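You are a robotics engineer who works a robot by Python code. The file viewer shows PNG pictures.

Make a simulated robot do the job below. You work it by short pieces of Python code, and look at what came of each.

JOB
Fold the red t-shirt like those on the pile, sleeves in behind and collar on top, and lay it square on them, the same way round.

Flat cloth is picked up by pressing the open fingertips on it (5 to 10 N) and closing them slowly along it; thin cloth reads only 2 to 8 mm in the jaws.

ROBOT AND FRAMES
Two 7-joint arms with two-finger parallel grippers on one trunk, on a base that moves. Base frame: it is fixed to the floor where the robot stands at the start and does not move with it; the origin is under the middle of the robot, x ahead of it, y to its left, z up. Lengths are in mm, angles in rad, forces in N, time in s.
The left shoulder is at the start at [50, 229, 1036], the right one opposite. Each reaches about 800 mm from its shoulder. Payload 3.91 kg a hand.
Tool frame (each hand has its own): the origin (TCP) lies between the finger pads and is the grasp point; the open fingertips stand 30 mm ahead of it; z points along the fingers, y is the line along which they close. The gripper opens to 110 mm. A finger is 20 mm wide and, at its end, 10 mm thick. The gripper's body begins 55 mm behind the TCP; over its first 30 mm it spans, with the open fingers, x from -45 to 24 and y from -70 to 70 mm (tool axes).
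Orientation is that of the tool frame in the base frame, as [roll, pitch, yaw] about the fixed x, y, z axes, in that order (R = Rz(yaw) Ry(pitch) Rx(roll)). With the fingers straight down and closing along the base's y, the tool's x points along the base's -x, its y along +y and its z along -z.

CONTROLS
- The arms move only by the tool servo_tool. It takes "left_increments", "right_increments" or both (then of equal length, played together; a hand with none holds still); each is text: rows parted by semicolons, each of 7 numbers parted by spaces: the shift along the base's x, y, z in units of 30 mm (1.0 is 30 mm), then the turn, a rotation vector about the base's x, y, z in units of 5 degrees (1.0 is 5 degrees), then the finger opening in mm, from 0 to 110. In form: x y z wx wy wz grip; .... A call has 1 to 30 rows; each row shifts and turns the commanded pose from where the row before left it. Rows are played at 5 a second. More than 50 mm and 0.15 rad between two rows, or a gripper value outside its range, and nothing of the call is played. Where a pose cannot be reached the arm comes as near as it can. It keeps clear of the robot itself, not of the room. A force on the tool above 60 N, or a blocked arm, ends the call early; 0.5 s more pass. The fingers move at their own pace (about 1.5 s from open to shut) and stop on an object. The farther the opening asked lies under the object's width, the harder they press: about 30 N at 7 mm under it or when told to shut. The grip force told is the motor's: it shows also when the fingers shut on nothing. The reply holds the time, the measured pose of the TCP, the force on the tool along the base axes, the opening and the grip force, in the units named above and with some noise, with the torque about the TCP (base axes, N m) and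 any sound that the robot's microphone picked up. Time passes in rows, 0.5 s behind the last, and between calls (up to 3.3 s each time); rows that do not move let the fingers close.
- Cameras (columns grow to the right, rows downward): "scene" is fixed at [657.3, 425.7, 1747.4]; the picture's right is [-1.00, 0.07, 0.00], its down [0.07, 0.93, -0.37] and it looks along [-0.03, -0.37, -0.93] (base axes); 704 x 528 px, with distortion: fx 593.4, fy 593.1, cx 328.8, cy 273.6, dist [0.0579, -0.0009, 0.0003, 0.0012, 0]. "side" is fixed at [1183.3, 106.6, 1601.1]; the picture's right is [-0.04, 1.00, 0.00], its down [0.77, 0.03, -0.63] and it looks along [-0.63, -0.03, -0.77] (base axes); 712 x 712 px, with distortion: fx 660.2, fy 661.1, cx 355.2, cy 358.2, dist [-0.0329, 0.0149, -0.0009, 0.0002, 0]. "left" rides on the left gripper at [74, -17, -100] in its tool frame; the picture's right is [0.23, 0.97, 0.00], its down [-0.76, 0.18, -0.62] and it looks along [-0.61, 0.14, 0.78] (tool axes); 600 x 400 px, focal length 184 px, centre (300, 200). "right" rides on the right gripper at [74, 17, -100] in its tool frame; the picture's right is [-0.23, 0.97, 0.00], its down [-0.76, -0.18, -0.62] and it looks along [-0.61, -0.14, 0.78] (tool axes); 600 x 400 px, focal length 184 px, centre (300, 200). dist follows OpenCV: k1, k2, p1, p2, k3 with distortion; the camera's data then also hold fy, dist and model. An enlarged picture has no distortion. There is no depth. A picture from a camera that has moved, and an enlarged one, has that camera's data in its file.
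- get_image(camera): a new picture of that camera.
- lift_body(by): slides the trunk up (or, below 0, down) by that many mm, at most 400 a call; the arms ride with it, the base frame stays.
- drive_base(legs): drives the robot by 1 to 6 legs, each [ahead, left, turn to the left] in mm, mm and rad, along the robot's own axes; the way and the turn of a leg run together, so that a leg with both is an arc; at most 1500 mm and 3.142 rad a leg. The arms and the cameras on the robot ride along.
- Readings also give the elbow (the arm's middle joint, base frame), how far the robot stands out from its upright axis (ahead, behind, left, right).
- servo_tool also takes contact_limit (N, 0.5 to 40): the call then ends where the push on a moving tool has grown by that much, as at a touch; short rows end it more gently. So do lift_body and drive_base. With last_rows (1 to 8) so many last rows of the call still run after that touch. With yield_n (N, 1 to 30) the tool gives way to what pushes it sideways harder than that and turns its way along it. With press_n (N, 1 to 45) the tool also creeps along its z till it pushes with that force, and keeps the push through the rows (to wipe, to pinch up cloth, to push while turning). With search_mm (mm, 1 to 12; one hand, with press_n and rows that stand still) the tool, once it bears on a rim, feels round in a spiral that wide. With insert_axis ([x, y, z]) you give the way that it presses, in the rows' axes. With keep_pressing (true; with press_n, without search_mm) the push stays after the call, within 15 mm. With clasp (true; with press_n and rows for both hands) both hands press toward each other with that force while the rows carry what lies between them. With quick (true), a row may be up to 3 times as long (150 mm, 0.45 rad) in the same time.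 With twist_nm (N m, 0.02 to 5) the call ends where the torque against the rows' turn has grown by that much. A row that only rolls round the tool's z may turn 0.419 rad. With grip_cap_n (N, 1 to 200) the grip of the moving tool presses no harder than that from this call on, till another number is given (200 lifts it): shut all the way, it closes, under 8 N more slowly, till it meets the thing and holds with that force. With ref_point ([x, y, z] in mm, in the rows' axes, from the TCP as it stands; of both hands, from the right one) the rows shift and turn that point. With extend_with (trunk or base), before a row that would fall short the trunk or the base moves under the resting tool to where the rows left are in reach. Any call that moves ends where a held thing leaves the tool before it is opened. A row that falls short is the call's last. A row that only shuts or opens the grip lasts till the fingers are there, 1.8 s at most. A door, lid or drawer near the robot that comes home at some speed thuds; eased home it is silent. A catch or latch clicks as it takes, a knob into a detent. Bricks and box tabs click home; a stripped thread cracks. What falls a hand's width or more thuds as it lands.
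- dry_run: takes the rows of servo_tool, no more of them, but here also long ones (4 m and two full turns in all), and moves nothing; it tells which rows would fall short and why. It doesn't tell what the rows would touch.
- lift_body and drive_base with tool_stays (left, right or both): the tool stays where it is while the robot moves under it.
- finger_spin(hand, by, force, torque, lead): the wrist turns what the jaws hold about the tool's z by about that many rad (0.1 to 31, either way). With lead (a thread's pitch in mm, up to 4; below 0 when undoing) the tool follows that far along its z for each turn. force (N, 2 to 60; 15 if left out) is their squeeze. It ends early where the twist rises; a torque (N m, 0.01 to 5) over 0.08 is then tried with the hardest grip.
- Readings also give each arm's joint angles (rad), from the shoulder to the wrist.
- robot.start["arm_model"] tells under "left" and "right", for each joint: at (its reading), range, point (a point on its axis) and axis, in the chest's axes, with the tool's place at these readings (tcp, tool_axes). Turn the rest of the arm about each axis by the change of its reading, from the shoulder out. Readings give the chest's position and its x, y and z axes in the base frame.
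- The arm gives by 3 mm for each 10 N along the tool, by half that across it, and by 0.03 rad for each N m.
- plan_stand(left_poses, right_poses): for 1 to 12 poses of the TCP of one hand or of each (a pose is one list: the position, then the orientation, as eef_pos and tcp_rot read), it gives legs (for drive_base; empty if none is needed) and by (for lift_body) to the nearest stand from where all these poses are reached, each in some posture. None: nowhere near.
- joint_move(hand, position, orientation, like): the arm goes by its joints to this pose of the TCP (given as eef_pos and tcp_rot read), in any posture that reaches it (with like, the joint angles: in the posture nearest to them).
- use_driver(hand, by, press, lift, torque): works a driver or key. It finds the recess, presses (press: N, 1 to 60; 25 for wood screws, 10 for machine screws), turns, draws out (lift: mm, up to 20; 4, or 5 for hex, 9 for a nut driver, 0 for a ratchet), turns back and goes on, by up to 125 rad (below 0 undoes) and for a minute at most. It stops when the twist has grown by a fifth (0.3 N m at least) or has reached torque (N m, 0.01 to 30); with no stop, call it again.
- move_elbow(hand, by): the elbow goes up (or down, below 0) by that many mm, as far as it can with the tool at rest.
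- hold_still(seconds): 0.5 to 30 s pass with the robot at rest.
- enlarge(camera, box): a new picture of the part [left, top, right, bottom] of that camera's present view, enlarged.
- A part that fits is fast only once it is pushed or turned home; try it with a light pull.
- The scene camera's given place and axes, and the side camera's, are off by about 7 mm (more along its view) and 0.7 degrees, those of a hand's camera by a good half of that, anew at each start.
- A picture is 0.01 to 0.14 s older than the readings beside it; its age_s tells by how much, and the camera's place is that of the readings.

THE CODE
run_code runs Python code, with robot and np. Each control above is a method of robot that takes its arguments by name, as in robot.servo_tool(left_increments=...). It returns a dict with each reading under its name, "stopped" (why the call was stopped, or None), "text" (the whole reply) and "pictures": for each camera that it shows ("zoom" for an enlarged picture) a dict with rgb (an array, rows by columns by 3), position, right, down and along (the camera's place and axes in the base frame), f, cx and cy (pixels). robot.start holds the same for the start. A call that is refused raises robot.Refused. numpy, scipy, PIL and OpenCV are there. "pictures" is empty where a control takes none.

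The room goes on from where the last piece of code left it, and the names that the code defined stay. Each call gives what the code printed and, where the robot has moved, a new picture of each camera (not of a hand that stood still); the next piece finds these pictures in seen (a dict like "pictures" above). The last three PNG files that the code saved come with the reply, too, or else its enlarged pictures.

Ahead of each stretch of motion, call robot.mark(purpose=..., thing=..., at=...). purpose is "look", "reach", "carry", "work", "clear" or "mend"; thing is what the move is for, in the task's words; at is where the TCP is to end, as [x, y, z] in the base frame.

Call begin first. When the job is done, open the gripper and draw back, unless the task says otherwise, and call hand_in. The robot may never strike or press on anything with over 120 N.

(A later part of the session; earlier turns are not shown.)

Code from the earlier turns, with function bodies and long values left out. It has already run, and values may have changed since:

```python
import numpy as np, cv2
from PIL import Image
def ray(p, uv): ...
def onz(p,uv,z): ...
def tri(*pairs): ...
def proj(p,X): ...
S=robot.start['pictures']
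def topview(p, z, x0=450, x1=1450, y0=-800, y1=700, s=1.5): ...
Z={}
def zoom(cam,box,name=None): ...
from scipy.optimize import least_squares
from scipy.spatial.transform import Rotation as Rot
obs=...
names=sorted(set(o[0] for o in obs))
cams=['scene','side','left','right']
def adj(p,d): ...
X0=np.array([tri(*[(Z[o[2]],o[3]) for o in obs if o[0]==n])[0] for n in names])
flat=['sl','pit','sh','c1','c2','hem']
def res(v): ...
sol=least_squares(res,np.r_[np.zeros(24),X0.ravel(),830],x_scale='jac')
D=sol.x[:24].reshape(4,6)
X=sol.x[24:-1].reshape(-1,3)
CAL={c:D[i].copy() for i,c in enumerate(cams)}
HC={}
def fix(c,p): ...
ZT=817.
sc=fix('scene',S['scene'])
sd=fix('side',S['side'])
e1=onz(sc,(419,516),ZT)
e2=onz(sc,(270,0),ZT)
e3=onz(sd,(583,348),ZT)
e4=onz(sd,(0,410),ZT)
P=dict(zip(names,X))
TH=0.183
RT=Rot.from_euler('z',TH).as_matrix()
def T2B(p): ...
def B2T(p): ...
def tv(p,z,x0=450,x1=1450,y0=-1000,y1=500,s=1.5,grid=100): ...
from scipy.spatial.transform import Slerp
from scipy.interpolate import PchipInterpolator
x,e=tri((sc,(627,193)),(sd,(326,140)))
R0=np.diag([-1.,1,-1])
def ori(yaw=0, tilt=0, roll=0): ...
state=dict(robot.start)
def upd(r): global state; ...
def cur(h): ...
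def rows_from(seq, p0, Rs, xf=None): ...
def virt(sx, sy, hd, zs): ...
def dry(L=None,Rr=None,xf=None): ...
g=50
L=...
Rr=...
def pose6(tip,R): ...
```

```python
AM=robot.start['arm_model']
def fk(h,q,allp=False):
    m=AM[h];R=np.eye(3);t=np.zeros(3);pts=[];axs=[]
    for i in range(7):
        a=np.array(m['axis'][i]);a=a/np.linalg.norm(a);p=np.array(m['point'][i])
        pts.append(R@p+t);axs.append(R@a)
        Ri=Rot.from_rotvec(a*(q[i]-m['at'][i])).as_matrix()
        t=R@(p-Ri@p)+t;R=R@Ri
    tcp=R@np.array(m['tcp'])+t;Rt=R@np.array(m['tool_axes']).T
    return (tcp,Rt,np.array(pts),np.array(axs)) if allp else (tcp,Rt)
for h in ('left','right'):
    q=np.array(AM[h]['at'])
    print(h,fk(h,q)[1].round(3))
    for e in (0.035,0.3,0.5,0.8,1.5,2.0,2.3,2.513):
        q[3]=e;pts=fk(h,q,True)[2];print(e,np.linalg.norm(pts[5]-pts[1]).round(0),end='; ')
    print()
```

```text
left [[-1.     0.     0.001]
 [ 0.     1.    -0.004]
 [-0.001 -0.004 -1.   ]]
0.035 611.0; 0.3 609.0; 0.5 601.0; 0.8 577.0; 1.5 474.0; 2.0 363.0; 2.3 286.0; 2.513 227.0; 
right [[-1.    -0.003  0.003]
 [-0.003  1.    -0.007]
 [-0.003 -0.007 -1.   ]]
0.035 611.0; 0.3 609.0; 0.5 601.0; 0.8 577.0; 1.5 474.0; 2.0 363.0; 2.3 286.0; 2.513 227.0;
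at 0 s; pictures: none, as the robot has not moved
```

```python
def show(r):
    upd(r)
    print('t',r.get('clock'),'stopped:',r['stopped'])
    for h in ('left','right'):
        p,R=cur(h)
        print(' ',h,'tip',p.round(1),'z',R[:,2].round(2),'y',R[:,1].round(2),'F',B2T(state[h+'_force']).round(1),'gap',state[h+'_finger_gap'],'gf',state[h+'_finger_force'],'q',np.round(state[h+'_joint angles'],2),'elb',B2T(state[h+'_elbow']).round(0))
    b=state['robot x, y, heading'];print('  base',B2T([b[0],b[1],0])[:2].round(1),round(np.degrees(b[2]-TH),2),'chest z',state['chest position'][2],'out',state['stands out'])
    if r['stopped'] or 'short' in r['text']: print(r['text'])
    return r
GR={'left':110.,'right':110.}
def interp(h,wps,ts,knots,start=None):
    p0,Rs=cur(h) if start is None else start
    Pw=np.array([p0]+[w[0] for w in wps],float);Rw=[Rs]+[w[1] for w in wps];G=[GR[h]]+[w[2] for w in wps]
    f=PchipInterpolator(knots,Pw,axis=0);sl=Slerp(knots,Rot.from_matrix(Rw))
    return [(f(t),sl(t).as_matrix(),float(np.interp(t,knots,G))) for t in ts]
def plan(L=None,Rr=None,v=32,w=6.0,ease=True,n=None,starts={}):
    W={h:s for h,s in (('left',L),('right',Rr)) if s is not None}
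    m=len(next(iter(W.values())));cost=np.zeros(m)
    for h,s in W.items():
        p,R=starts.get(h) or cur(h)
        for i,(q,Rq,g) in enumerate(s):
            q=np.array(q,float)
            c=max(np.linalg.norm(q-p)/v,np.linalg.norm((q-30*Rq[:,2])-(p-30*R[:,2]))/v,np.degrees(Rot.from_matrix(Rq@R.T).magnitude())/w,0.05)
            cost[i]=max(cost[i],c);p,R=q,Rq
    knots=np.r_[0,np.cumsum(cost)]
    if n is None: n=int(np.ceil(knots[-1]))+(2 if ease else 0)
    if ease:
        sp=np.ones(n);k=min(2,n//2)
        for i in range(k): sp[i]=sp[-1-i]=[0.35,0.75][i]
    else: sp=np.ones(n)
    ts=np.minimum(np.cumsum(sp)/sp.sum()*knots[-1],knots[-1])
    return {h:interp(h,s,ts,knots,starts.get(h)) for h,s in W.items()}
def play(seqs,check=True,**kw):
    n=len(next(iter(seqs.values())));r=None
    parts=int(np.ceil(n/30));per=int(np.ceil(n/parts))
    for i in range(0,n,per):
        a={h+'_increments':rows_from(s[i:i+per],state[h+'_eef_pos'],Rot.from_euler('xyz',state[h+'_tcp_rot']).as_matrix()) for h,s in seqs.items()}
        if check:
            t=robot.dry_run(**a)['text']
            if 'would fall short' in t: print('NOT PLAYED',t);return None
        r=robot.servo_tool(**a,**kw);upd(r)
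        for h,s in seqs.items(): GR[h]=s[min(i+per,n)-1][2]
        if r['stopped']: break
    return show(r)
def go(L=None,Rr=None,v=32,w=6.0,ease=True,n=None,check=True,**kw):
    return play(plan(L,Rr,v,w,ease,n),check,**kw)
def leg_to(sx,sy,hd=0):
    b=state['robot x, y, heading'];t=T2B([sx,sy,0])[:2]-np.array(b[:2]);th=TH+np.radians(hd)-b[2]
    c,s=np.cos(b[2]),np.sin(b[2]);d=np.array([c*t[0]+s*t[1],-s*t[0]+c*t[1]])
    if abs(th)>1e-4:
        V=np.array([[np.sin(th),-(1-np.cos(th))],[1-np.cos(th),np.sin(th)]])/th;d=np.linalg.solve(V,d)
    return [float(d[0]),float(d[1]),float(th)]
def mark(purpose,thing,tip):
    robot.mark(purpose=purpose,thing=thing,at=[float(a) for a in T2B(np.array(tip,float)+[0,0,30])])
s2=fix('scene',Z['s2'])
for uv,z in [((562,166),846),((143,265),846),((571,199),826),((146,281),826),((95,0),850),((515,0),850)]: print(B2T(onz(s2,uv,z)).round(1))
L=[((610,124,900),ori(0,20),50),((610,124,820),ori(0,20),50),((560,116,860),ori(0,10),0),((455,116,865),ori(0,0),0),((540,116,980),ori(0,0),0),((646,116,1010),ori(0,0),0),((750,116,980),ori(0,0),0)]
Rr=[((718,-358,900),ori(0,20),44),((718,-358,820),ori(0,20),44),((670,-340,860),ori(0,10),0),((563,-340,865),ori(0,0),0),((600,-340,900),ori(0,0),0),((646,-340,910),ori(0,0),0),((700,-340,895),ori(0,-10),0)]
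r=dry(L,Rr,virt(150,-115,0,1036))
if 'would fall short' not in r['text']:
    mark('reach','near sleeve and hem corner of the red t-shirt',(610,124,820))
    show(robot.drive_base(legs=[leg_to(150,-115,0)]))
    go([((610,124,900),ori(0,20),50)],[((718,-358,900),ori(0,20),44)],v=38)
```

```text
[ 648.6 -513.8  846. ]
[ 919.6 -499.7  846. ]
[ 646.9 -503.6  826. ]
[ 923.6 -504.4  826. ]
[ 924.2 -722.9  850. ]
[ 650.9 -656.2  850. ]
left hand would fall short: row 7 (row 7: joint 1, 2 at its end (1 is at the shoulder); short by 52.0 mm and 0.0 rad; another posture of the arm reaches the last pose; with extend_with the robot looks for a place from which the rows are in reach)
at 0 s; pictures: scene, side
```

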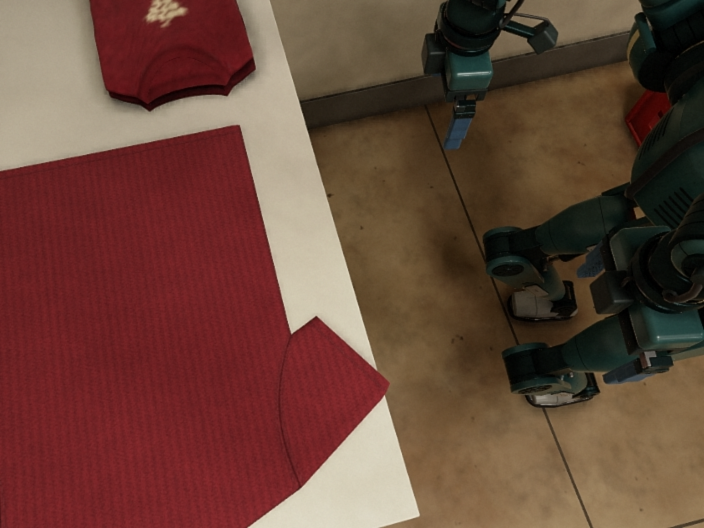

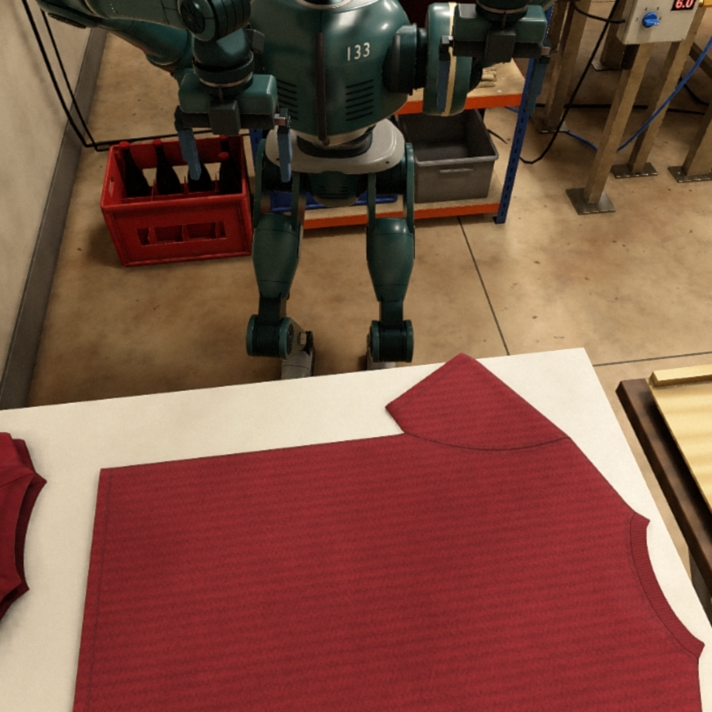

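```python
def ik(h,p,R,q0,it=120,center=0.0,qref=None):
    lo,hi=np.array(AM[h]['range']).T;q=np.array(q0,float)
    for k in range(it):
        t,Rt,pts,ax=fk(h,q,True)
        e=np.r_[(p-t)/300,Rot.from_matrix(R@Rt.T).as_rotvec()]
        J=np.vstack([np.cross(ax,t-pts).T/300,ax.T])
        Jp=J.T@np.linalg.inv(J@J.T+1e-4*np.eye(6))
        dq=Jp@e
        if center and k<it-10:
            g=np.exp(-(q-lo)/0.25)-np.exp(-(hi-q)/0.25)
            dq+=(np.eye(7)-np.linalg.pinv(J)@J)@(center*g)
        m=np.abs(dq).max()
        if m>0.3:dq*=0.3/m
        q=np.clip(q+dq,lo,hi)
        if not center and np.linalg.norm(e)<1e-4:break
    t,Rt,pts,ax=fk(h,q,True)
    return q,np.linalg.norm(p-t),Rot.from_matrix(R@Rt.T).magnitude(),pts
def tochest(tip,Rt,st):
    sx,sy,hd,zs=st;Rr=Rot.from_euler('z',-hd,degrees=True).as_matrix()
    return Rr@(np.array(tip,float)-30*Rt[:,2]-np.array([sx,sy,zs])),Rr@Rt
def simpath(h,path,q,verbose=True):
    prev=None
    for name,tip,Rt,st in path:
        p,R=tochest(tip,Rt,st)
        if prev is not None:
            sl=Slerp([0,1],Rot.from_matrix([prev[1],R]))
            for s in np.linspace(0,1,7)[1:-1]: q=ik(h,prev[0]+(p-prev[0])*s,sl(s).as_matrix(),q,it=14,center=0.2)[0]
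        q,ep,er,pts=ik(h,p,R,q,it=30,center=0.2);prev=(p,R)
        el=Rot.from_euler('z',st[2],degrees=True).as_matrix()@pts[3]+np.array([st[0],st[1],st[3]])
        if verbose: print('  %-8s'%name,q.round(2),'err %.0f %.2f'%(ep,er),'elb',el.round(0))
    return q
A=(150,-115,0,1036);B=(410,-115,0,1036);C=(370,60,0,1100);Dd=(370,-380,0,1150)
PL=[('hover',(610,124,900),ori(0,20),A),('drag',(455,116,865),ori(0,0),A),('apex',(750,116,980),ori(0,0),A),('end1',(852,116,840),ori(0,-30),B),('far',(1127,124,820),ori(0,30),B),('end2',(720,124,850),ori(0,35),B),
 ('sh',(895,270,825),ori(-90,20),C),('mid',(895,-40,1130),ori(-90,0),(370,-200,0,1150)),('end3',(895,-350,850),ori(-90,-40),Dd),('pick',(895,-350,830),ori(-90,0),Dd),('up',(895,-330,1200),ori(-90,-40),Dd),('rot',(780,-280,1230),ori(0,-30),Dd),('rot2',(670,-450,1230),ori(90,-30),Dd),('td',(670,-790,1190),ori(90,-60),Dd),('lay',(670,-500,880),ori(90,-20),Dd)]
PR=[('hover',(718,-358,900),ori(0,20),A),('drag',(563,-340,865),ori(0,0),A),('apex',(700,-340,895),ori(0,0),A),('end1',(742,-340,840),ori(0,-30),B),('far',(1020,-358,820),ori(0,20),B),('end2',(830,-340,850),ori(0,35),B),
 ('sh',(670,270,825),ori(-90,0),C),('mid',(670,-40,1130),ori(-90,0),(370,-200,0,1150)),('end3',(670,-350,850),ori(-90,-40),Dd),('pick',(670,-350,830),ori(-90,0),Dd),('up',(670,-330,1200),ori(-90,-40),Dd),('rot',(780,-505,1230),ori(0,-30),Dd),('rot2',(895,-450,1230),ori(90,-30),Dd),('td',(895,-790,1190),ori(90,-60),Dd),('lay',(895,-500,880),ori(90,-20),Dd)]
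rng=np.random.default_rng(0)
for h,PP in (('left',PL),('right',PR)):
    lo,hi=np.array(AM[h]['range']).T;sols=[]
    p,R=tochest(*PP[0][1:])
    for k in range(30):
        q,ep,er,pts=ik(h,p,R,rng.uniform(lo,hi),it=80,center=0.2)
        if ep<1 and er<0.01 and all(np.abs(q-s).max()>1.0 for s in sols): sols.append(q);print(h,q.round(2),pts[3].round(0))
    globals()['sols_'+h]=sols
```

```text
left [ 1.7   1.04 -1.47  2.08 -1.72  1.54 -2.1 ] [221. 487.  24.]
left [-0.7   2.26  0.77  2.08 -1.46  1.08 -2.1 ] [196. 459. 150.]
left [-0.71  2.26  0.77  2.08  1.68 -1.09  1.05] [196. 460. 148.]
left [ 1.66  1.04 -1.43  2.08  1.42 -1.56  1.03] [223. 487.  18.]
right [-0.93  2.45  0.86  1.63  1.8  -1.05  0.79] [ 256. -416.  138.]
right [ 1.89  0.82 -1.8   1.63  1.54 -1.32  0.82] [ 267. -441.   67.]
right [ 1.89  0.82 -1.8   1.63 -1.61  1.33 -2.32] [ 267. -441.   67.]
right [-0.93  2.45  0.86  1.63 -1.34  1.05 -2.35] [ 256. -416.  138.]
at 0 s; pictures: none, as the robot has not moved
```

```python
for h,PP,idx in (('left',PL,(0,3)),('right',PR,(2,1))):
    for i in idx:
        print(h,i);simpath(h,PP,globals()['sols_'+h][i])
```

```text
left 0
  hover    [ 1.77  1.05 -1.56  2.08 -1.69  1.5  -2.1 ] err 0 0.00 elb [ 369.  372. 1071.]
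  drag     [ 1.89  1.17 -1.71  2.4  -1.37  1.58 -1.92] err 0 0.00 elb [ 334.  391. 1077.]
  apex     [ 1.97  0.4  -1.84  0.83 -1.23  1.74 -2.73] err 0 0.00 elb [ 472.  217. 1144.]
  end1     [ 1.83  0.62 -2.02  1.35 -0.98  1.76 -2.5 ] err 0 0.00 elb [ 717.  278. 1095.]
  far      [ 1.63  0.49 -1.81  0.98 -1.69  0.98 -2.57] err 0 0.00 elb [ 743.  242. 1049.]
  end2     [ 1.73  1.58 -1.77  2.51 -2.21  1.41 -1.78] err 133 0.37 elb [ 478.  424. 1035.]
  sh       [ 1.25  0.81 -1.3   1.45 -1.5   1.38 -3.  ] err 0 1.13 elb [ 638.  501. 1034.]
  mid      [ 1.79  0.45 -1.26  1.24 -1.5   2.01 -3.  ] err 2 0.88 elb [ 699.  147. 1220.]
  end3     [ 1.46 -0.38 -2.1   0.54 -1.62  1.79 -3.  ] err 0 0.80 elb [ 698. -283. 1109.]
  pick     [ 1.49  0.19 -1.78  1.21 -1.57  1.33 -3.  ] err 0 0.68 elb [ 727. -111. 1120.]
  up       [ 2.06 -0.36 -1.91  0.2  -1.48  2.01 -3.  ] err 49 1.39 elb [ 674. -276. 1277.]
  rot      [ 2.39  0.14 -2.25  0.97 -0.3   2.01 -2.43] err 21 0.11 elb [ 639. -124. 1368.]
  rot2     [ 2.53  0.39 -1.72  1.78 -0.54  1.11 -0.25] err 0 0.00 elb [ 592.  -51. 1389.]
  td       [ 2.15 -0.4  -1.61  1.14 -0.96  0.49 -0.03] err 21 0.03 elb [ 653. -290. 1301.]
  lay      [ 1.82  0.03 -1.98  1.95 -1.6   0.78  0.35] err 0 0.00 elb [ 723. -160. 1219.]
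left 3
  hover    [ 1.74  1.05 -1.53  2.08  1.44 -1.52  1.04] err 0 0.00 elb [ 370.  372. 1066.]
  drag     [ 1.87  1.17 -1.69  2.4   1.77 -1.59  1.22] err 0 0.00 elb [ 334.  391. 1075.]
  apex     [ 1.98  0.4  -1.87  0.83  1.93 -1.73  0.41] err 0 0.00 elb [ 472.  216. 1146.]
  end1     [ 1.83  0.61 -2.02  1.35  2.17 -1.76  0.64] err 0 0.00 elb [ 717.  278. 1096.]
  far      [ 1.62  0.49 -1.78  0.98  1.44 -0.98  0.57] err 0 0.00 elb [ 743.  242. 1047.]
  end2     [ 1.7   1.58 -1.75  2.51  0.93 -1.41  1.36] err 133 0.37 elb [ 478.  424. 1035.]
  sh       [ 1.49  0.83 -1.66  1.45  1.83 -1.22 -1.02] err 0 0.00 elb [ 644.  503. 1080.]
  mid      [ 2.13  0.45 -1.85  1.24  2.05 -1.72 -0.82] err 0 0.00 elb [ 666.  148. 1297.]
  end3     [ 1.43 -0.37 -1.98  0.53  1.39 -1.83 -0.67] err 0 0.00 elb [ 699. -279. 1102.]
  pick     [ 1.45  0.2  -1.72  1.21  1.52 -1.37 -0.55] err 0 0.00 elb [ 725. -109. 1111.]
  up       [ 1.98 -0.4  -2.    0.03  1.45 -2.01 -1.42] err 93 0.13 elb [ 679. -289. 1253.]
  rot      [ 2.34  0.17 -2.11  0.97  2.75 -2.01  0.79] err 25 0.13 elb [ 649. -114. 1357.]
  rot2     [ 2.52  0.39 -1.72  1.78  2.6  -1.12  2.9 ] err 0 0.00 elb [ 593.  -51. 1388.]
  td       [ 2.28 -0.4  -1.74  1.15  2.56 -0.4   2.91] err 28 0.04 elb [ 633. -290. 1328.]
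  lay      [ 2.33 -0.33 -2.36  1.95  2.58 -0.18  2.84] err 0 0.00 elb [ 639. -264. 1339.]
right 2
  hover    [ 1.87  0.82 -1.77  1.63 -1.62  1.34 -2.33] err 0 0.00 elb [ 417. -557. 1099.]
  drag     [ 1.91  0.95 -1.81  1.99 -1.38  1.52 -2.13] err 0 0.00 elb [ 388. -584. 1096.]
  apex     [ 1.88  0.62 -1.83  1.32 -1.31  1.56 -2.48] err 0 0.00 elb [ 452. -509. 1112.]
  end1     [ 1.87  0.87 -1.97  1.88 -1.01  1.67 -2.21] err 0 0.00 elb [ 667. -569. 1092.]
  far      [ 1.71  0.72 -1.81  1.44 -1.69  1.17 -2.38] err 0 0.00 elb [ 704. -534. 1065.]
  end2     [ 1.73  1.16 -1.77  2.45 -2.17  1.34 -1.76] err 0 0.00 elb [ 600. -621. 1054.]
  sh       [ 1.47 -0.4  -1.67  1.31 -1.64  1.49  0.15] err 2 0.00 elb [ 696.  -29. 1071.]
  mid      [ 2.23 -0.23 -1.56  1.34 -0.91  1.59  0.  ] err 0 0.00 elb [ 654. -340. 1333.]
  end3     [ 1.45  0.63 -1.95  2.22 -2.04  0.59  0.16] err 0 0.00 elb [ 678. -777. 1111.]
  pick     [ 1.53  0.14 -1.87  1.96 -1.73  1.31  0.27] err 0 0.00 elb [ 729. -634. 1130.]
  up       [ 1.93  0.53 -1.17  2.02 -1.06  1.23  0.08] err 0 0.00 elb [ 676. -750. 1255.]
  rot      [ 2.41  0.2  -2.27  1.01 -0.33  2.01 -2.46] err 21 0.11 elb [ 635. -654. 1370.]
  rot2     [ 2.15 -0.32 -1.99  0.21 -1.22  2.01 -3.  ] err 36 1.35 elb [ 667. -494. 1300.]
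  td       [ 2.42  0.4  -2.54  1.37 -1.62  1.83 -3.  ] err 0 1.26 elb [ 625. -719. 1356.]
  lay      [ 1.66  0.22 -1.93  1.28 -1.57  1.58 -3.  ] err 0 0.67 elb [ 726. -659. 1170.]
right 1
  hover    [ 1.86  0.82 -1.76  1.63  1.52 -1.35  0.82] err 0 0.00 elb [ 418. -557. 1097.]
  drag     [ 1.9   0.95 -1.81  1.99  1.76 -1.53  1.01] err 0 0.00 elb [ 388. -584. 1095.]
  apex     [ 1.89  0.62 -1.84  1.32  1.84 -1.56  0.66] err 0 0.00 elb [ 452. -509. 1113.]
  end1     [ 1.87  0.87 -1.96  1.88  2.13 -1.67  0.93] err 0 0.00 elb [ 667. -569. 1091.]
  far      [ 1.7   0.72 -1.79  1.44  1.44 -1.18  0.76] err 0 0.00 elb [ 704. -534. 1062.]
  end2     [ 1.7   1.17 -1.74  2.45  0.97 -1.35  1.37] err 0 0.00 elb [ 600. -621. 1051.]
  sh       [ 0.9  -0.4  -1.2   1.32  0.75 -1.98  3.  ] err 41 0.05 elb [643. -31. 934.]
  mid      [ 2.48 -0.26 -1.82  1.34  2.55 -1.42  2.96] err 0 0.00 elb [ 605. -332. 1380.]
  end3     [ 2.03  0.17 -2.57  2.22  2.56  0.23  2.25] err 7 0.01 elb [ 703. -650. 1272.]
  pick     [ 2.3  -0.4  -2.48  1.96  2.42 -0.38  2.99] err 5 0.02 elb [ 640. -477. 1325.]
  up       [ 2.48  0.58 -1.78  2.02  2.56 -0.87  2.85] err 0 0.00 elb [ 590. -761. 1361.]
  rot      [ 2.37  0.23 -2.16  1.01  2.74 -2.01  0.74] err 25 0.13 elb [ 642. -662. 1361.]
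  rot2     [ 2.16 -0.38 -2.2   0.21  1.97 -2.01 -1.25] err 34 0.18 elb [ 661. -480. 1297.]
  td       [ 2.33  0.49 -2.36  1.37  1.38 -1.95 -1.14] err 0 0.00 elb [ 633. -742. 1333.]
  lay      [ 1.69  0.21 -1.98  1.28  1.62 -1.54 -0.53] err 0 0.00 elb [ 726. -655. 1179.]
at 0 s; pictures: none, as the robot has not moved
```

```python
mark('reach','near sleeve and hem corner of the red t-shirt',(610,124,820))
show(robot.drive_base(legs=[leg_to(150,-115,0)]))
p6=pose6((608,124,950),ori(0,20))
show(robot.joint_move(hand='left',position=[float(a) for a in p6[:3]],orientation=[float(a) for a in p6[3:]],like=[1.8,1.0,-1.55,2.08,1.44,-1.55,1.04]))
r=go([((610,124,880),ori(0,20),50)],[((716,-358,880),ori(0,20),44)],v=38)
```

```text
t 1.9 stopped: None
  left tip [ 480.5  130.4 1110.3] z [ 0. -0. -1.] y [ 0.  1. -0.] F [ 0.   0.  -0.3] gap 110.0 gf 0.0 q [-0.15  2.4   0.73  1.82  2.5  -1.72  0.71] elb [ 249.  314. 1268.]
  right tip [ 602.  -192.3 1070.1] z [ 0.   -0.01 -1.  ] y [-0.    1.   -0.01] F [0.  0.  0.5] gap 110.0 gf 0.1 q [ 2.33  0.32 -1.87  1.36 -0.88  1.71 -2.18] elb [ 421. -426. 1238.]
  base [ 147.6 -117.9] -0.17 chest z 1035.8 out [500.0, 300.0, 500.0, 380.0]
t 6.0 stopped: None
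  left tip [608.6 123.8 950.1] z [ 0.34 -0.   -0.94] y [-0.  1. -0.] F [-0.2  0.2  0.1] gap 110.0 gf 0.0 q [ 1.81  1.02 -1.44  2.04  1.54 -1.63  1.01] elb [ 373.  367. 1081.]
  right tip [ 602.2 -192.5 1070.2] z [ 0.   -0.01 -1.  ] y [-0.    1.   -0.01] F [-0.4 -0.2 -0.3] gap 110.0 gf 0.0 q [ 2.34  0.32 -1.88  1.36 -0.87  1.7  -2.18] elb [ 419. -426. 1240.]
  base [ 147.1 -117.1] -0.23 chest z 1035.8 out [500.0, 300.0, 550.0, 380.0]
t 8.6 stopped: None
  left tip [610.3 123.2 880.3] z [ 0.34 -0.   -0.94] y [ 0.01  1.   -0.  ] F [-0.1  0.   0.1] gap 49.2 gf 0.1 q [ 1.66  1.05 -1.5   2.09  1.39 -1.5   1.04] elb [ 370.  372. 1053.]
  right tip [ 715.7 -357.8  879.7] z [ 0.34 -0.   -0.94] y [-0.01  1.   -0.  ] F [-0.3 -0.   0.4] gap 43.2 gf 0.1 q [ 2.08  0.75 -2.13  1.65 -1.48  1.12 -2.31] elb [ 412. -545. 1142.]
  base [ 147.1 -117.1] -0.23 chest z 1035.8 out [580.0, 300.0, 550.0, 500.0]
at 9 s; pictures: scene, right, left, side
```

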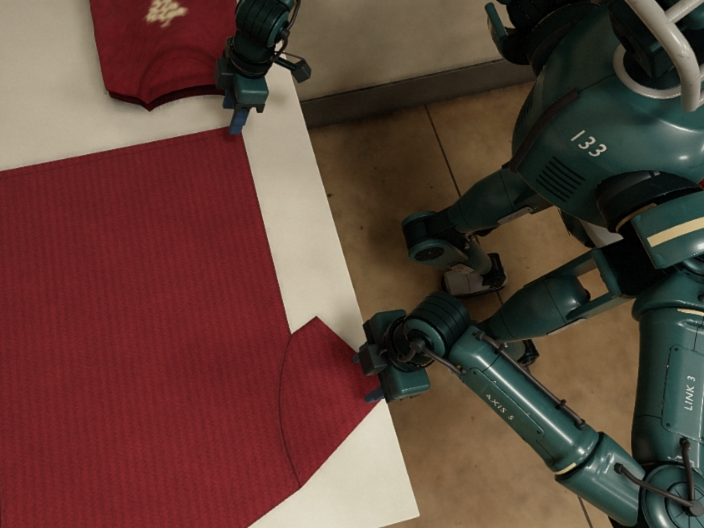

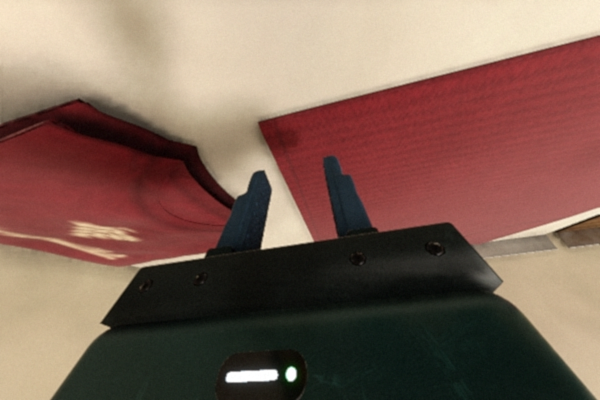

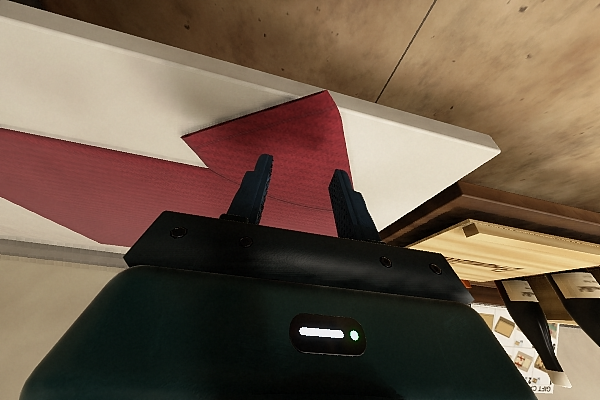

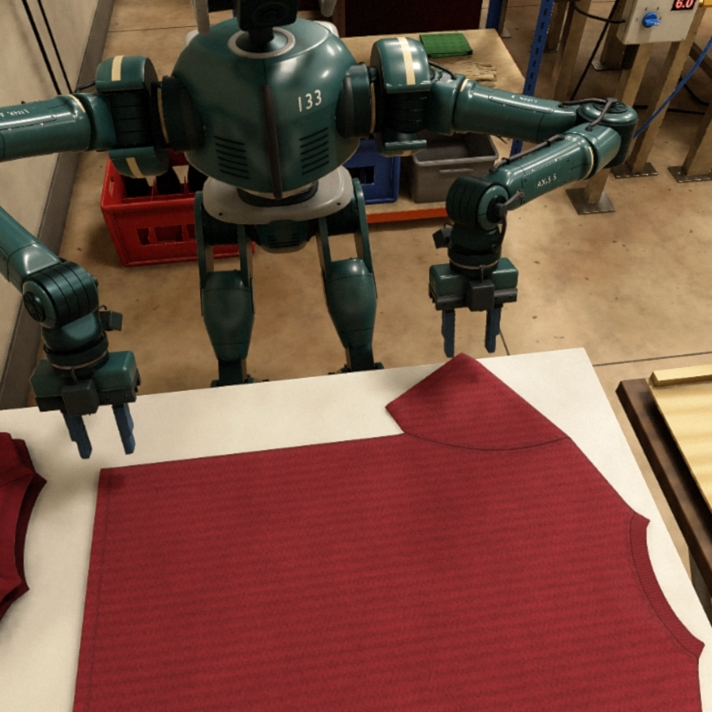

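```python
V1=dict(seen)
pl=fix('left',seen['left']);pr=fix('right',seen['right'])
for n,uv in (('sl',(181,136)),('pit',(210,168)),('tip',(326,89)),('tc',(501,151)),('farhem',(102,244))):
    print(n,B2T(onz(pl,uv,820 if n!='tc' else 817)).round(1))
for n,uv in (('hem',(258,122)),('pl1',(197,147)),('plc',(81,99))):
    print(n,B2T(onz(pr,uv,820)).round(1))
print(B2T(tri((pl,(181,136)),(fix('left',Z['l1']),(73,175)),(fix('side',Z['d1']),(30,159)))[0]))
print(B2T(tri((pr,(258,122)),(fix('scene',Z['s2']),(524,361)),(fix('side',Z['d2']),(241,155)))[0]))
# fingertips as the fixed cameras see them
sd=fix('side',seen['side']);sc=fix('scene',seen['scene'])
for h in ('left','right'):
    p,R=cur(h);g=state[h+'_finger_gap']/2+5
    print(h,proj(sd,T2B([p+g*R[:,1],p-g*R[:,1]])).round(1),proj(sc,T2B([p+g*R[:,1],p-g*R[:,1]])).round(1))
Z['r3']=zoom('right',[0,80,270,280],'a.png')
Z['l3']=zoom('left',[0,120,200,280],'b.png')
Z['r4']=zoom('right',[440,160,600,280],'c.png')
```

```text
sl [659.9  -7.3 820. ]
pit [708.7  14.1 820. ]
tip [573.4 133.5 820. ]
tc [591.  332.7 817. ]
farhem [1263.6 -466.2  820. ]
hem [ 702.9 -389.6  820. ]
pl1 [ 713.8 -461.1  820. ]
plc [ 649.  -512.8  820. ]
[653.76867084   4.12009405 824.71088154]
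[ 701.71885087 -389.12566369  821.65012914]
left [[481.9 347.3]
 [441.3 351.4]] [[369.3 389.7]
 [358.6 351. ]]
right [[132.  449.9]
 [ 89.4 454.8]] [[234.  133.4]
 [227.8 108.5]]
at 9 s; pictures: a.png, b.png, c.png
```

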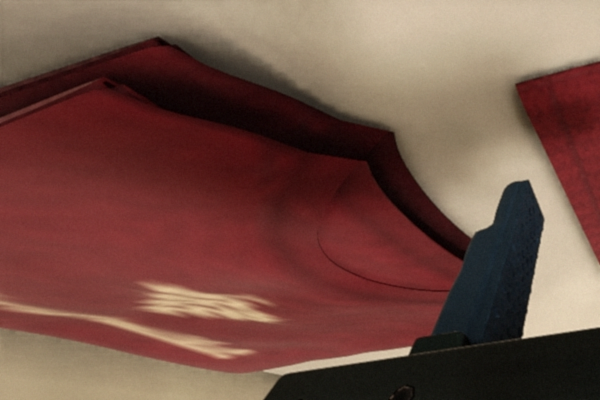

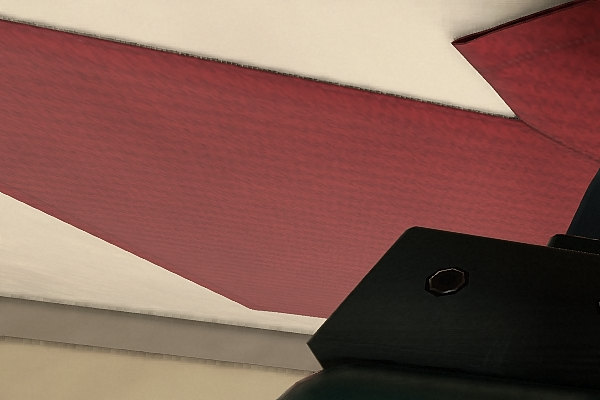

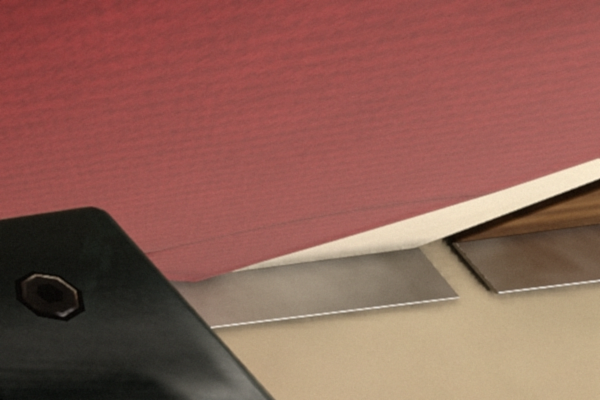

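```python
r=go([((609,117,835),ori(0,20),50)],[((714,-356,835),ori(0,20),44)],v=20)
def still(h,n,g=None):
    p,R=cur(h);return [(p,R,GR[h] if g is None else g)]*n
r=play({h:still(h,8) for h in ('left','right')},check=False,press_n=7,keep_pressing=True)
print(r['text'])
```

```text
t 10.2 stopped: None
  left tip [609.1 117.5 834.9] z [ 0.34  0.01 -0.94] y [-0.    1.    0.01] F [-0.   0.3  0.1] gap 49.2 gf 0.0 q [ 1.57  1.04 -1.55  2.12  1.27 -1.43  1.1 ] elb [ 374.  370. 1037.]
  right tip [ 714.2 -356.6  835. ] z [ 0.34  0.   -0.94] y [0.   1.   0.01] F [-0.4  0.2  0.6] gap 43.2 gf 0.0 q [ 2.01  0.75 -2.18  1.67 -1.55  1.02 -2.25] elb [ 420. -544. 1128.]
  base [ 147.1 -117.1] -0.23 chest z 1036.6 out [580.0, 300.0, 550.0, 500.0]
t 11.9 stopped: None
  left tip [610.9 116.6 831.1] z [ 0.34 -0.   -0.94] y [-0.  1. -0.] F [-1.  -0.   6.5] gap 49.2 gf 0.0 q [ 1.56  1.04 -1.56  2.11  1.26 -1.41  1.09] elb [ 374.  370. 1035.]
  right tip [ 719.4 -356.2  824. ] z [ 0.35  0.   -0.94] y [0. 1. 0.] F [-1.1 -0.3  6.6] gap 43.2 gf 0.1 q [ 1.98  0.73 -2.18  1.64 -1.57  1.   -2.24] elb [ 425. -540. 1123.]
  base [ 147.1 -117.1] -0.23 chest z 1036.9 out [580.0, 300.0, 550.0, 500.0]
clock: 11.9
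left_eef_pos: [569.3, 224.0, 859.3]
left_tcp_rot: [-3.138, 0.352, -2.956]
left_force: [-1.0, -0.2, 6.5]
left_mean force: [-0.95, -0.14, 4.52]
left_still pressing with: 7
left_wrist_torque: [-0.17, -0.02, -0.01]
left_finger_gap: 49.2
left_finger_force: 0.0
left_joint angles: [1.559, 1.042, -1.555, 2.108, 1.258, -1.408, 1.093]
left_elbow: [300.0, 432.2, 1034.8]
right_eef_pos: [762.0, -221.2, 852.1]
right_tcp_rot: [3.14, 0.354, -2.963]
right_force: [-1.0, -0.5, 6.6]
right_mean force: [-0.45, -0.06, 2.2]
right_still pressing with: 7
right_wrist_torque: [-0.14, -0.06, -0.03]
right_finger_gap: 43.2
right_finger_force: 0.1
right_joint angles: [1.981, 0.733, -2.182, 1.642, -1.566, 0.998, -2.243]
right_elbow: [515.9, -454.0, 1122.9]
left joints allow a turn about the tool's z of: [4.189, -1.92]
right joints allow a turn about the tool's z of: [5.236, -0.698]
trunk travel left (down, up): [-256.0, 247.0]
robot x, y, heading: [166.0, -88.4, 0.179]
stands out: [580.0, 300.0, 550.0, 500.0]
chest position: [167.3, -87.0, 1036.9]
chest axes: [[0.9834, 0.1812, 0.0012], [-0.1812, 0.9834, 0.0], [-0.0012, -0.0002, 1.0]]
at 12 s; pictures: scene, right, left, side
```

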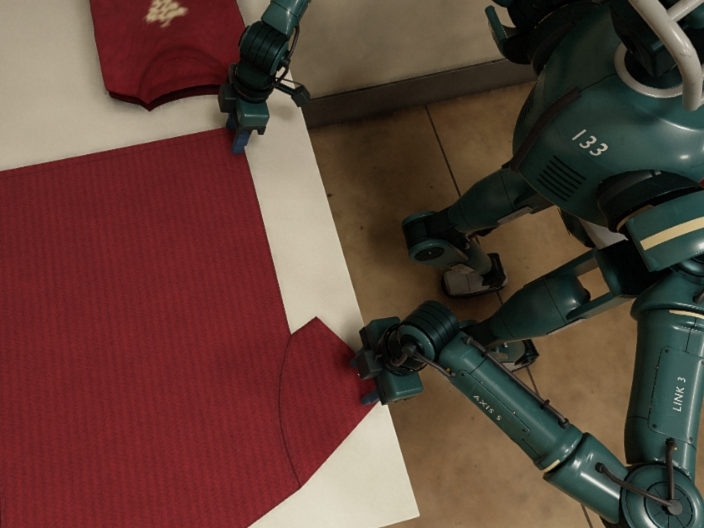

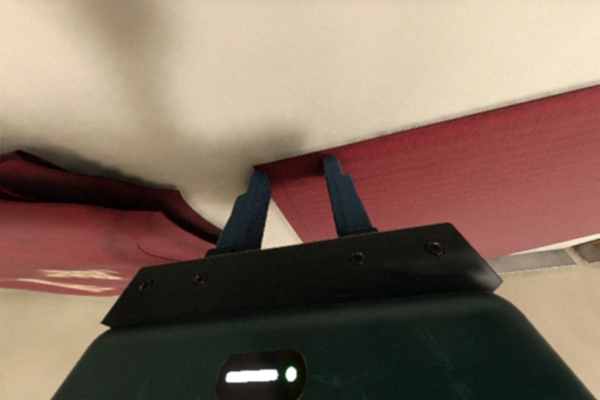

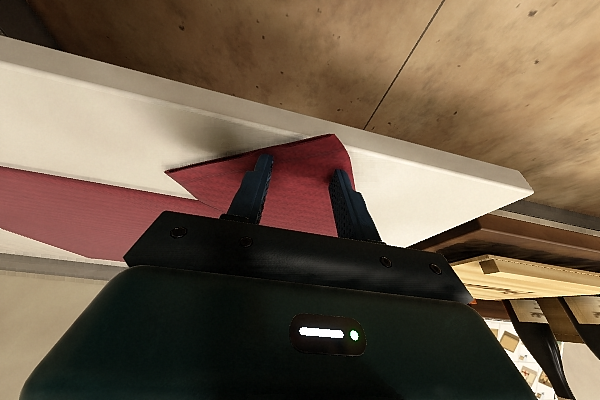

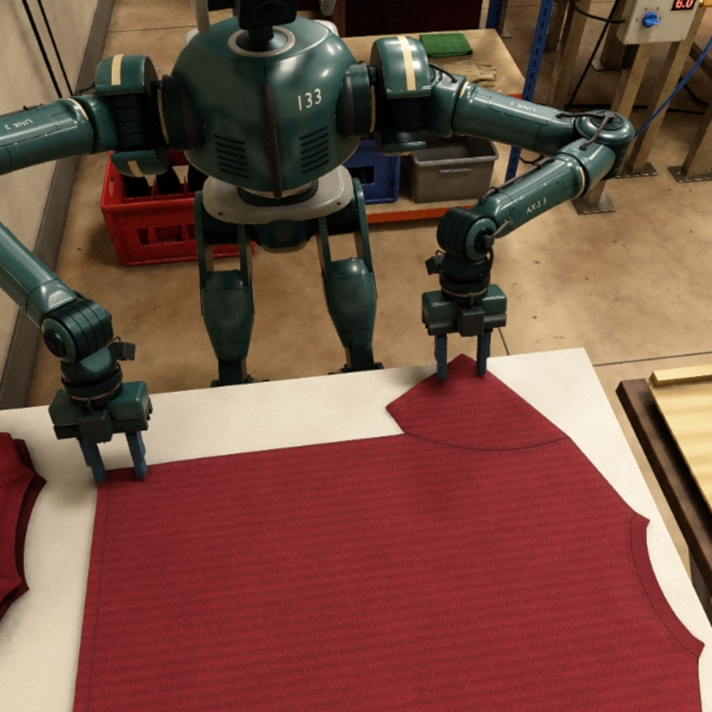

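```python
def closing(h,shift,n=10,tail=3):
    p,R=cur(h);g0=GR[h];s=np.array(shift,float)
    return [(p+s*(i+1)/n,R,g0*(1-(i+1)/n)) for i in range(n)]+[(p+s,R,0)]*tail
r=play({'left':closing('left',(0,-5,0)),'right':closing('right',(0,17,0))},check=False,press_n=7)
z=zoom('side',[380,300,540,460],'a.png');z=zoom('side',[50,400,210,560],'b.png')
```

```text
t 14.7 stopped: None
  left tip [612.2 113.  830.9] z [ 0.34  0.   -0.94] y [-0.01  1.    0.  ] F [-0.5  1.2  7.4] gap 4.8 gf 5.9 q [ 1.56  1.02 -1.55  2.1   1.25 -1.42  1.11] elb [ 378.  367. 1035.]
  right tip [ 720.6 -339.2  824.1] z [ 0.35 -0.   -0.94] y [0.01 1.   0.  ] F [ 1.1 -1.   7. ] gap 3.6 gf 30.7 q [ 1.97  0.69 -2.17  1.64 -1.57  1.   -2.2 ] elb [ 433. -530. 1124.]
  base [ 147.1 -117.1] -0.23 chest z 1036.9 out [580.0, 300.0, 550.0, 490.0]
at 15 s; pictures: scene, right, left, side, a.png, b.png
```

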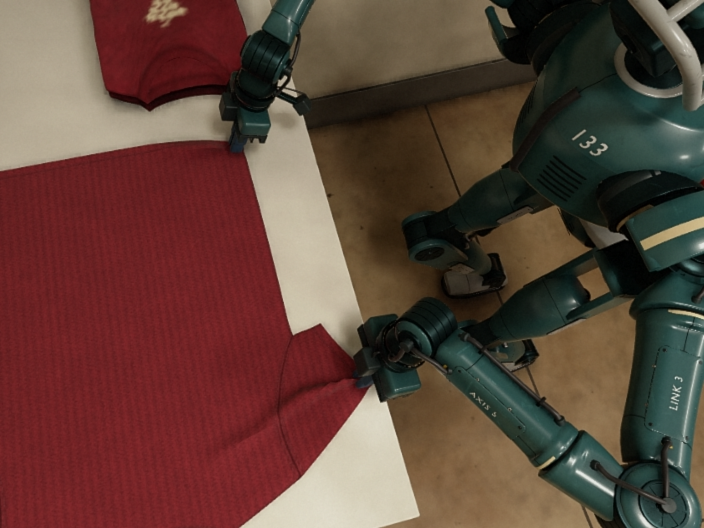

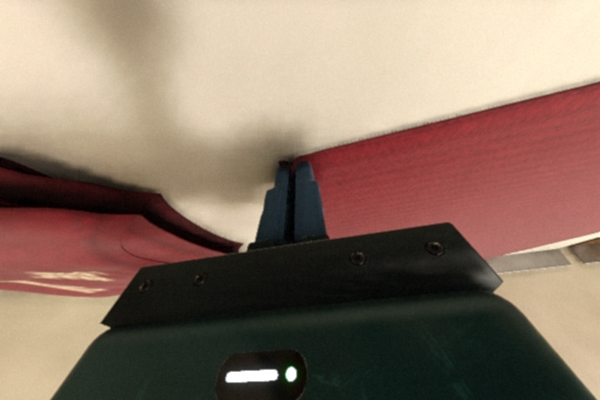

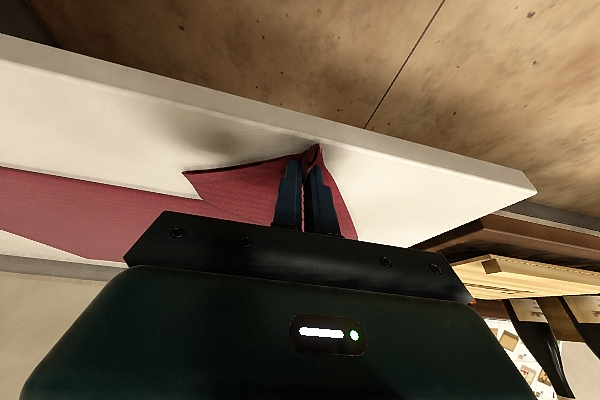

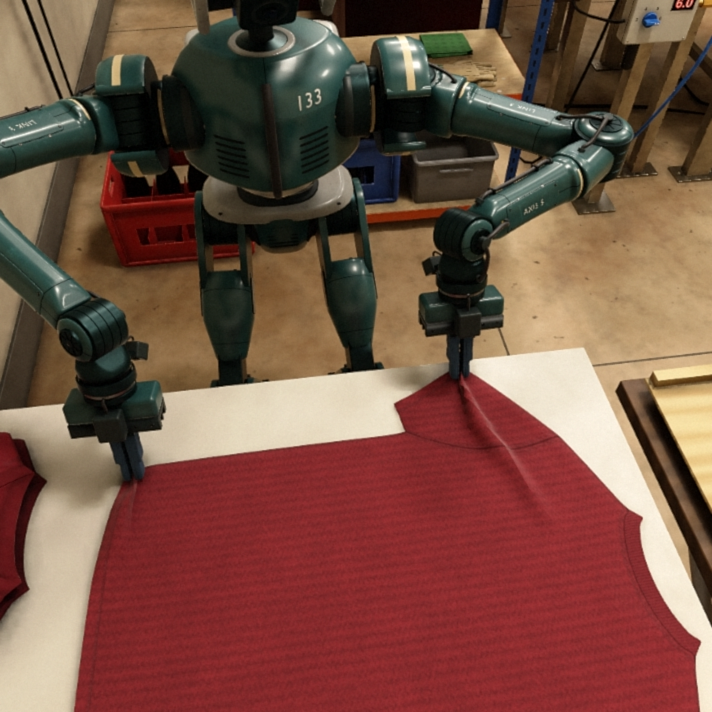

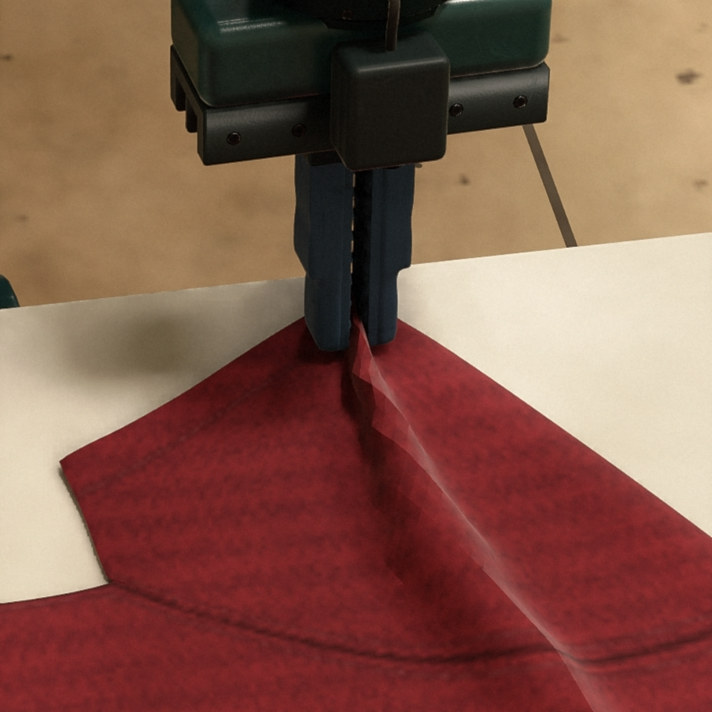

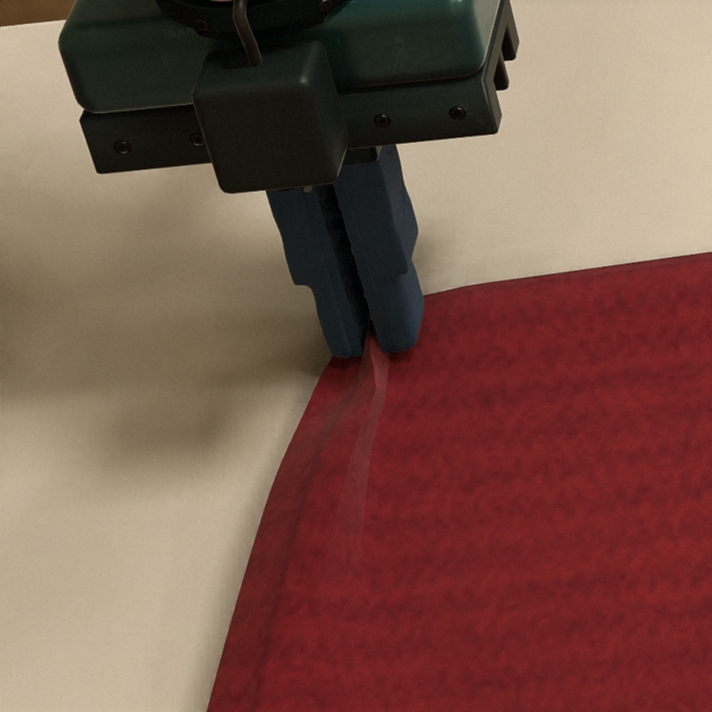

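```python
mark('work','draw the red t-shirt nearer and fold its near side in',(457,116,872))
r=go([((604,114,850),ori(0,18),0),((540,116,868),ori(0,12),0),((455,116,872),ori(0,5),0)],
     [((712,-339,843),ori(0,18),0),((648,-339,861),ori(0,12),0),((563,-339,865),ori(0,5),0)],v=15)
def tops(z=821,**k):
    a=dict(x0=450,x1=1200,y0=-800,y1=400,s=1.2,grid=50);a.update(k)
    ims=[tv(fix(c,robot.get_image(camera=c)['pictures'][c]),z,**a) for c in ('scene','side')]
    return np.vstack(ims)
Image.fromarray(tops()).save('a.png')
```

```text
t 17.4 stopped: stopped in row 12 (left hand): the held thing left the tool; the commanded pose is now the measured one
  left tip [476.7 115.7 866.7] z [ 0.12  0.   -0.99] y [0. 1. 0.] F [-0.   0.4 -0.3] gap 0.0 gf 23.7 q [ 1.66  1.18 -1.46  2.41  1.63 -1.64  1.23] elb [ 337.  391. 1052.]
  right tip [ 584.5 -338.7  859.9] z [ 0.11  0.   -0.99] y [0. 1. 0.] F [ 0.6 -0.1  0.4] gap 3.6 gf 30.0 q [ 2.15  0.87 -2.14  2.   -1.37  1.27 -2.13] elb [ 382. -572. 1144.]
  base [ 147.  -117.1] -0.23 chest z 1036.5 out [470.0, 300.0, 570.0, 530.0]
clock: 17.4
left_eef_pos: [444.2, 199.8, 896.5]
left_tcp_rot: [3.138, 0.119, -2.962]
left_force: [-0.1, 0.4, -0.3]
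left_wrist_torque: [-0.05, -0.02, 0.0]
left_finger_gap: 0.0
left_finger_force: 23.7
left_joint angles: [1.665, 1.176, -1.463, 2.41, 1.627, -1.637, 1.234]
left_elbow: [259.9, 446.1, 1052.0]
right_eef_pos: [633.1, -227.3, 889.7]
right_tcp_rot: [-3.142, 0.11, -2.96]
right_force: [0.6, 0.0, 0.4]
right_wrist_torque: [0.07, 0.03, -0.01]
right_finger_gap: 3.6
right_finger_force: 30.0
right_joint angles: [2.154, 0.874, -2.145, 2.0, -1.374, 1.271, -2.131]
right_elbow: [480.1, -493.0, 1144.0]
left joints allow a turn about the tool's z of: [4.189, -1.745]
right joints allow a turn about the tool's z of: [5.236, -0.873]
trunk travel left (down, up): [-257.0, 246.0]
robot x, y, heading: [165.9, -88.4, 0.179]
stands out: [470.0, 300.0, 570.0, 530.0]
chest position: [168.2, -86.4, 1036.5]
chest axes: [[0.9834, 0.1813, -0.0001], [-0.1813, 0.9834, -0.0002], [0.0001, 0.0002, 1.0]]
stopped in row 12 (left hand): the held thing left the tool; the commanded pose is now the measured one
at 18 s; pictures: scene, right, left, side, a.png
```

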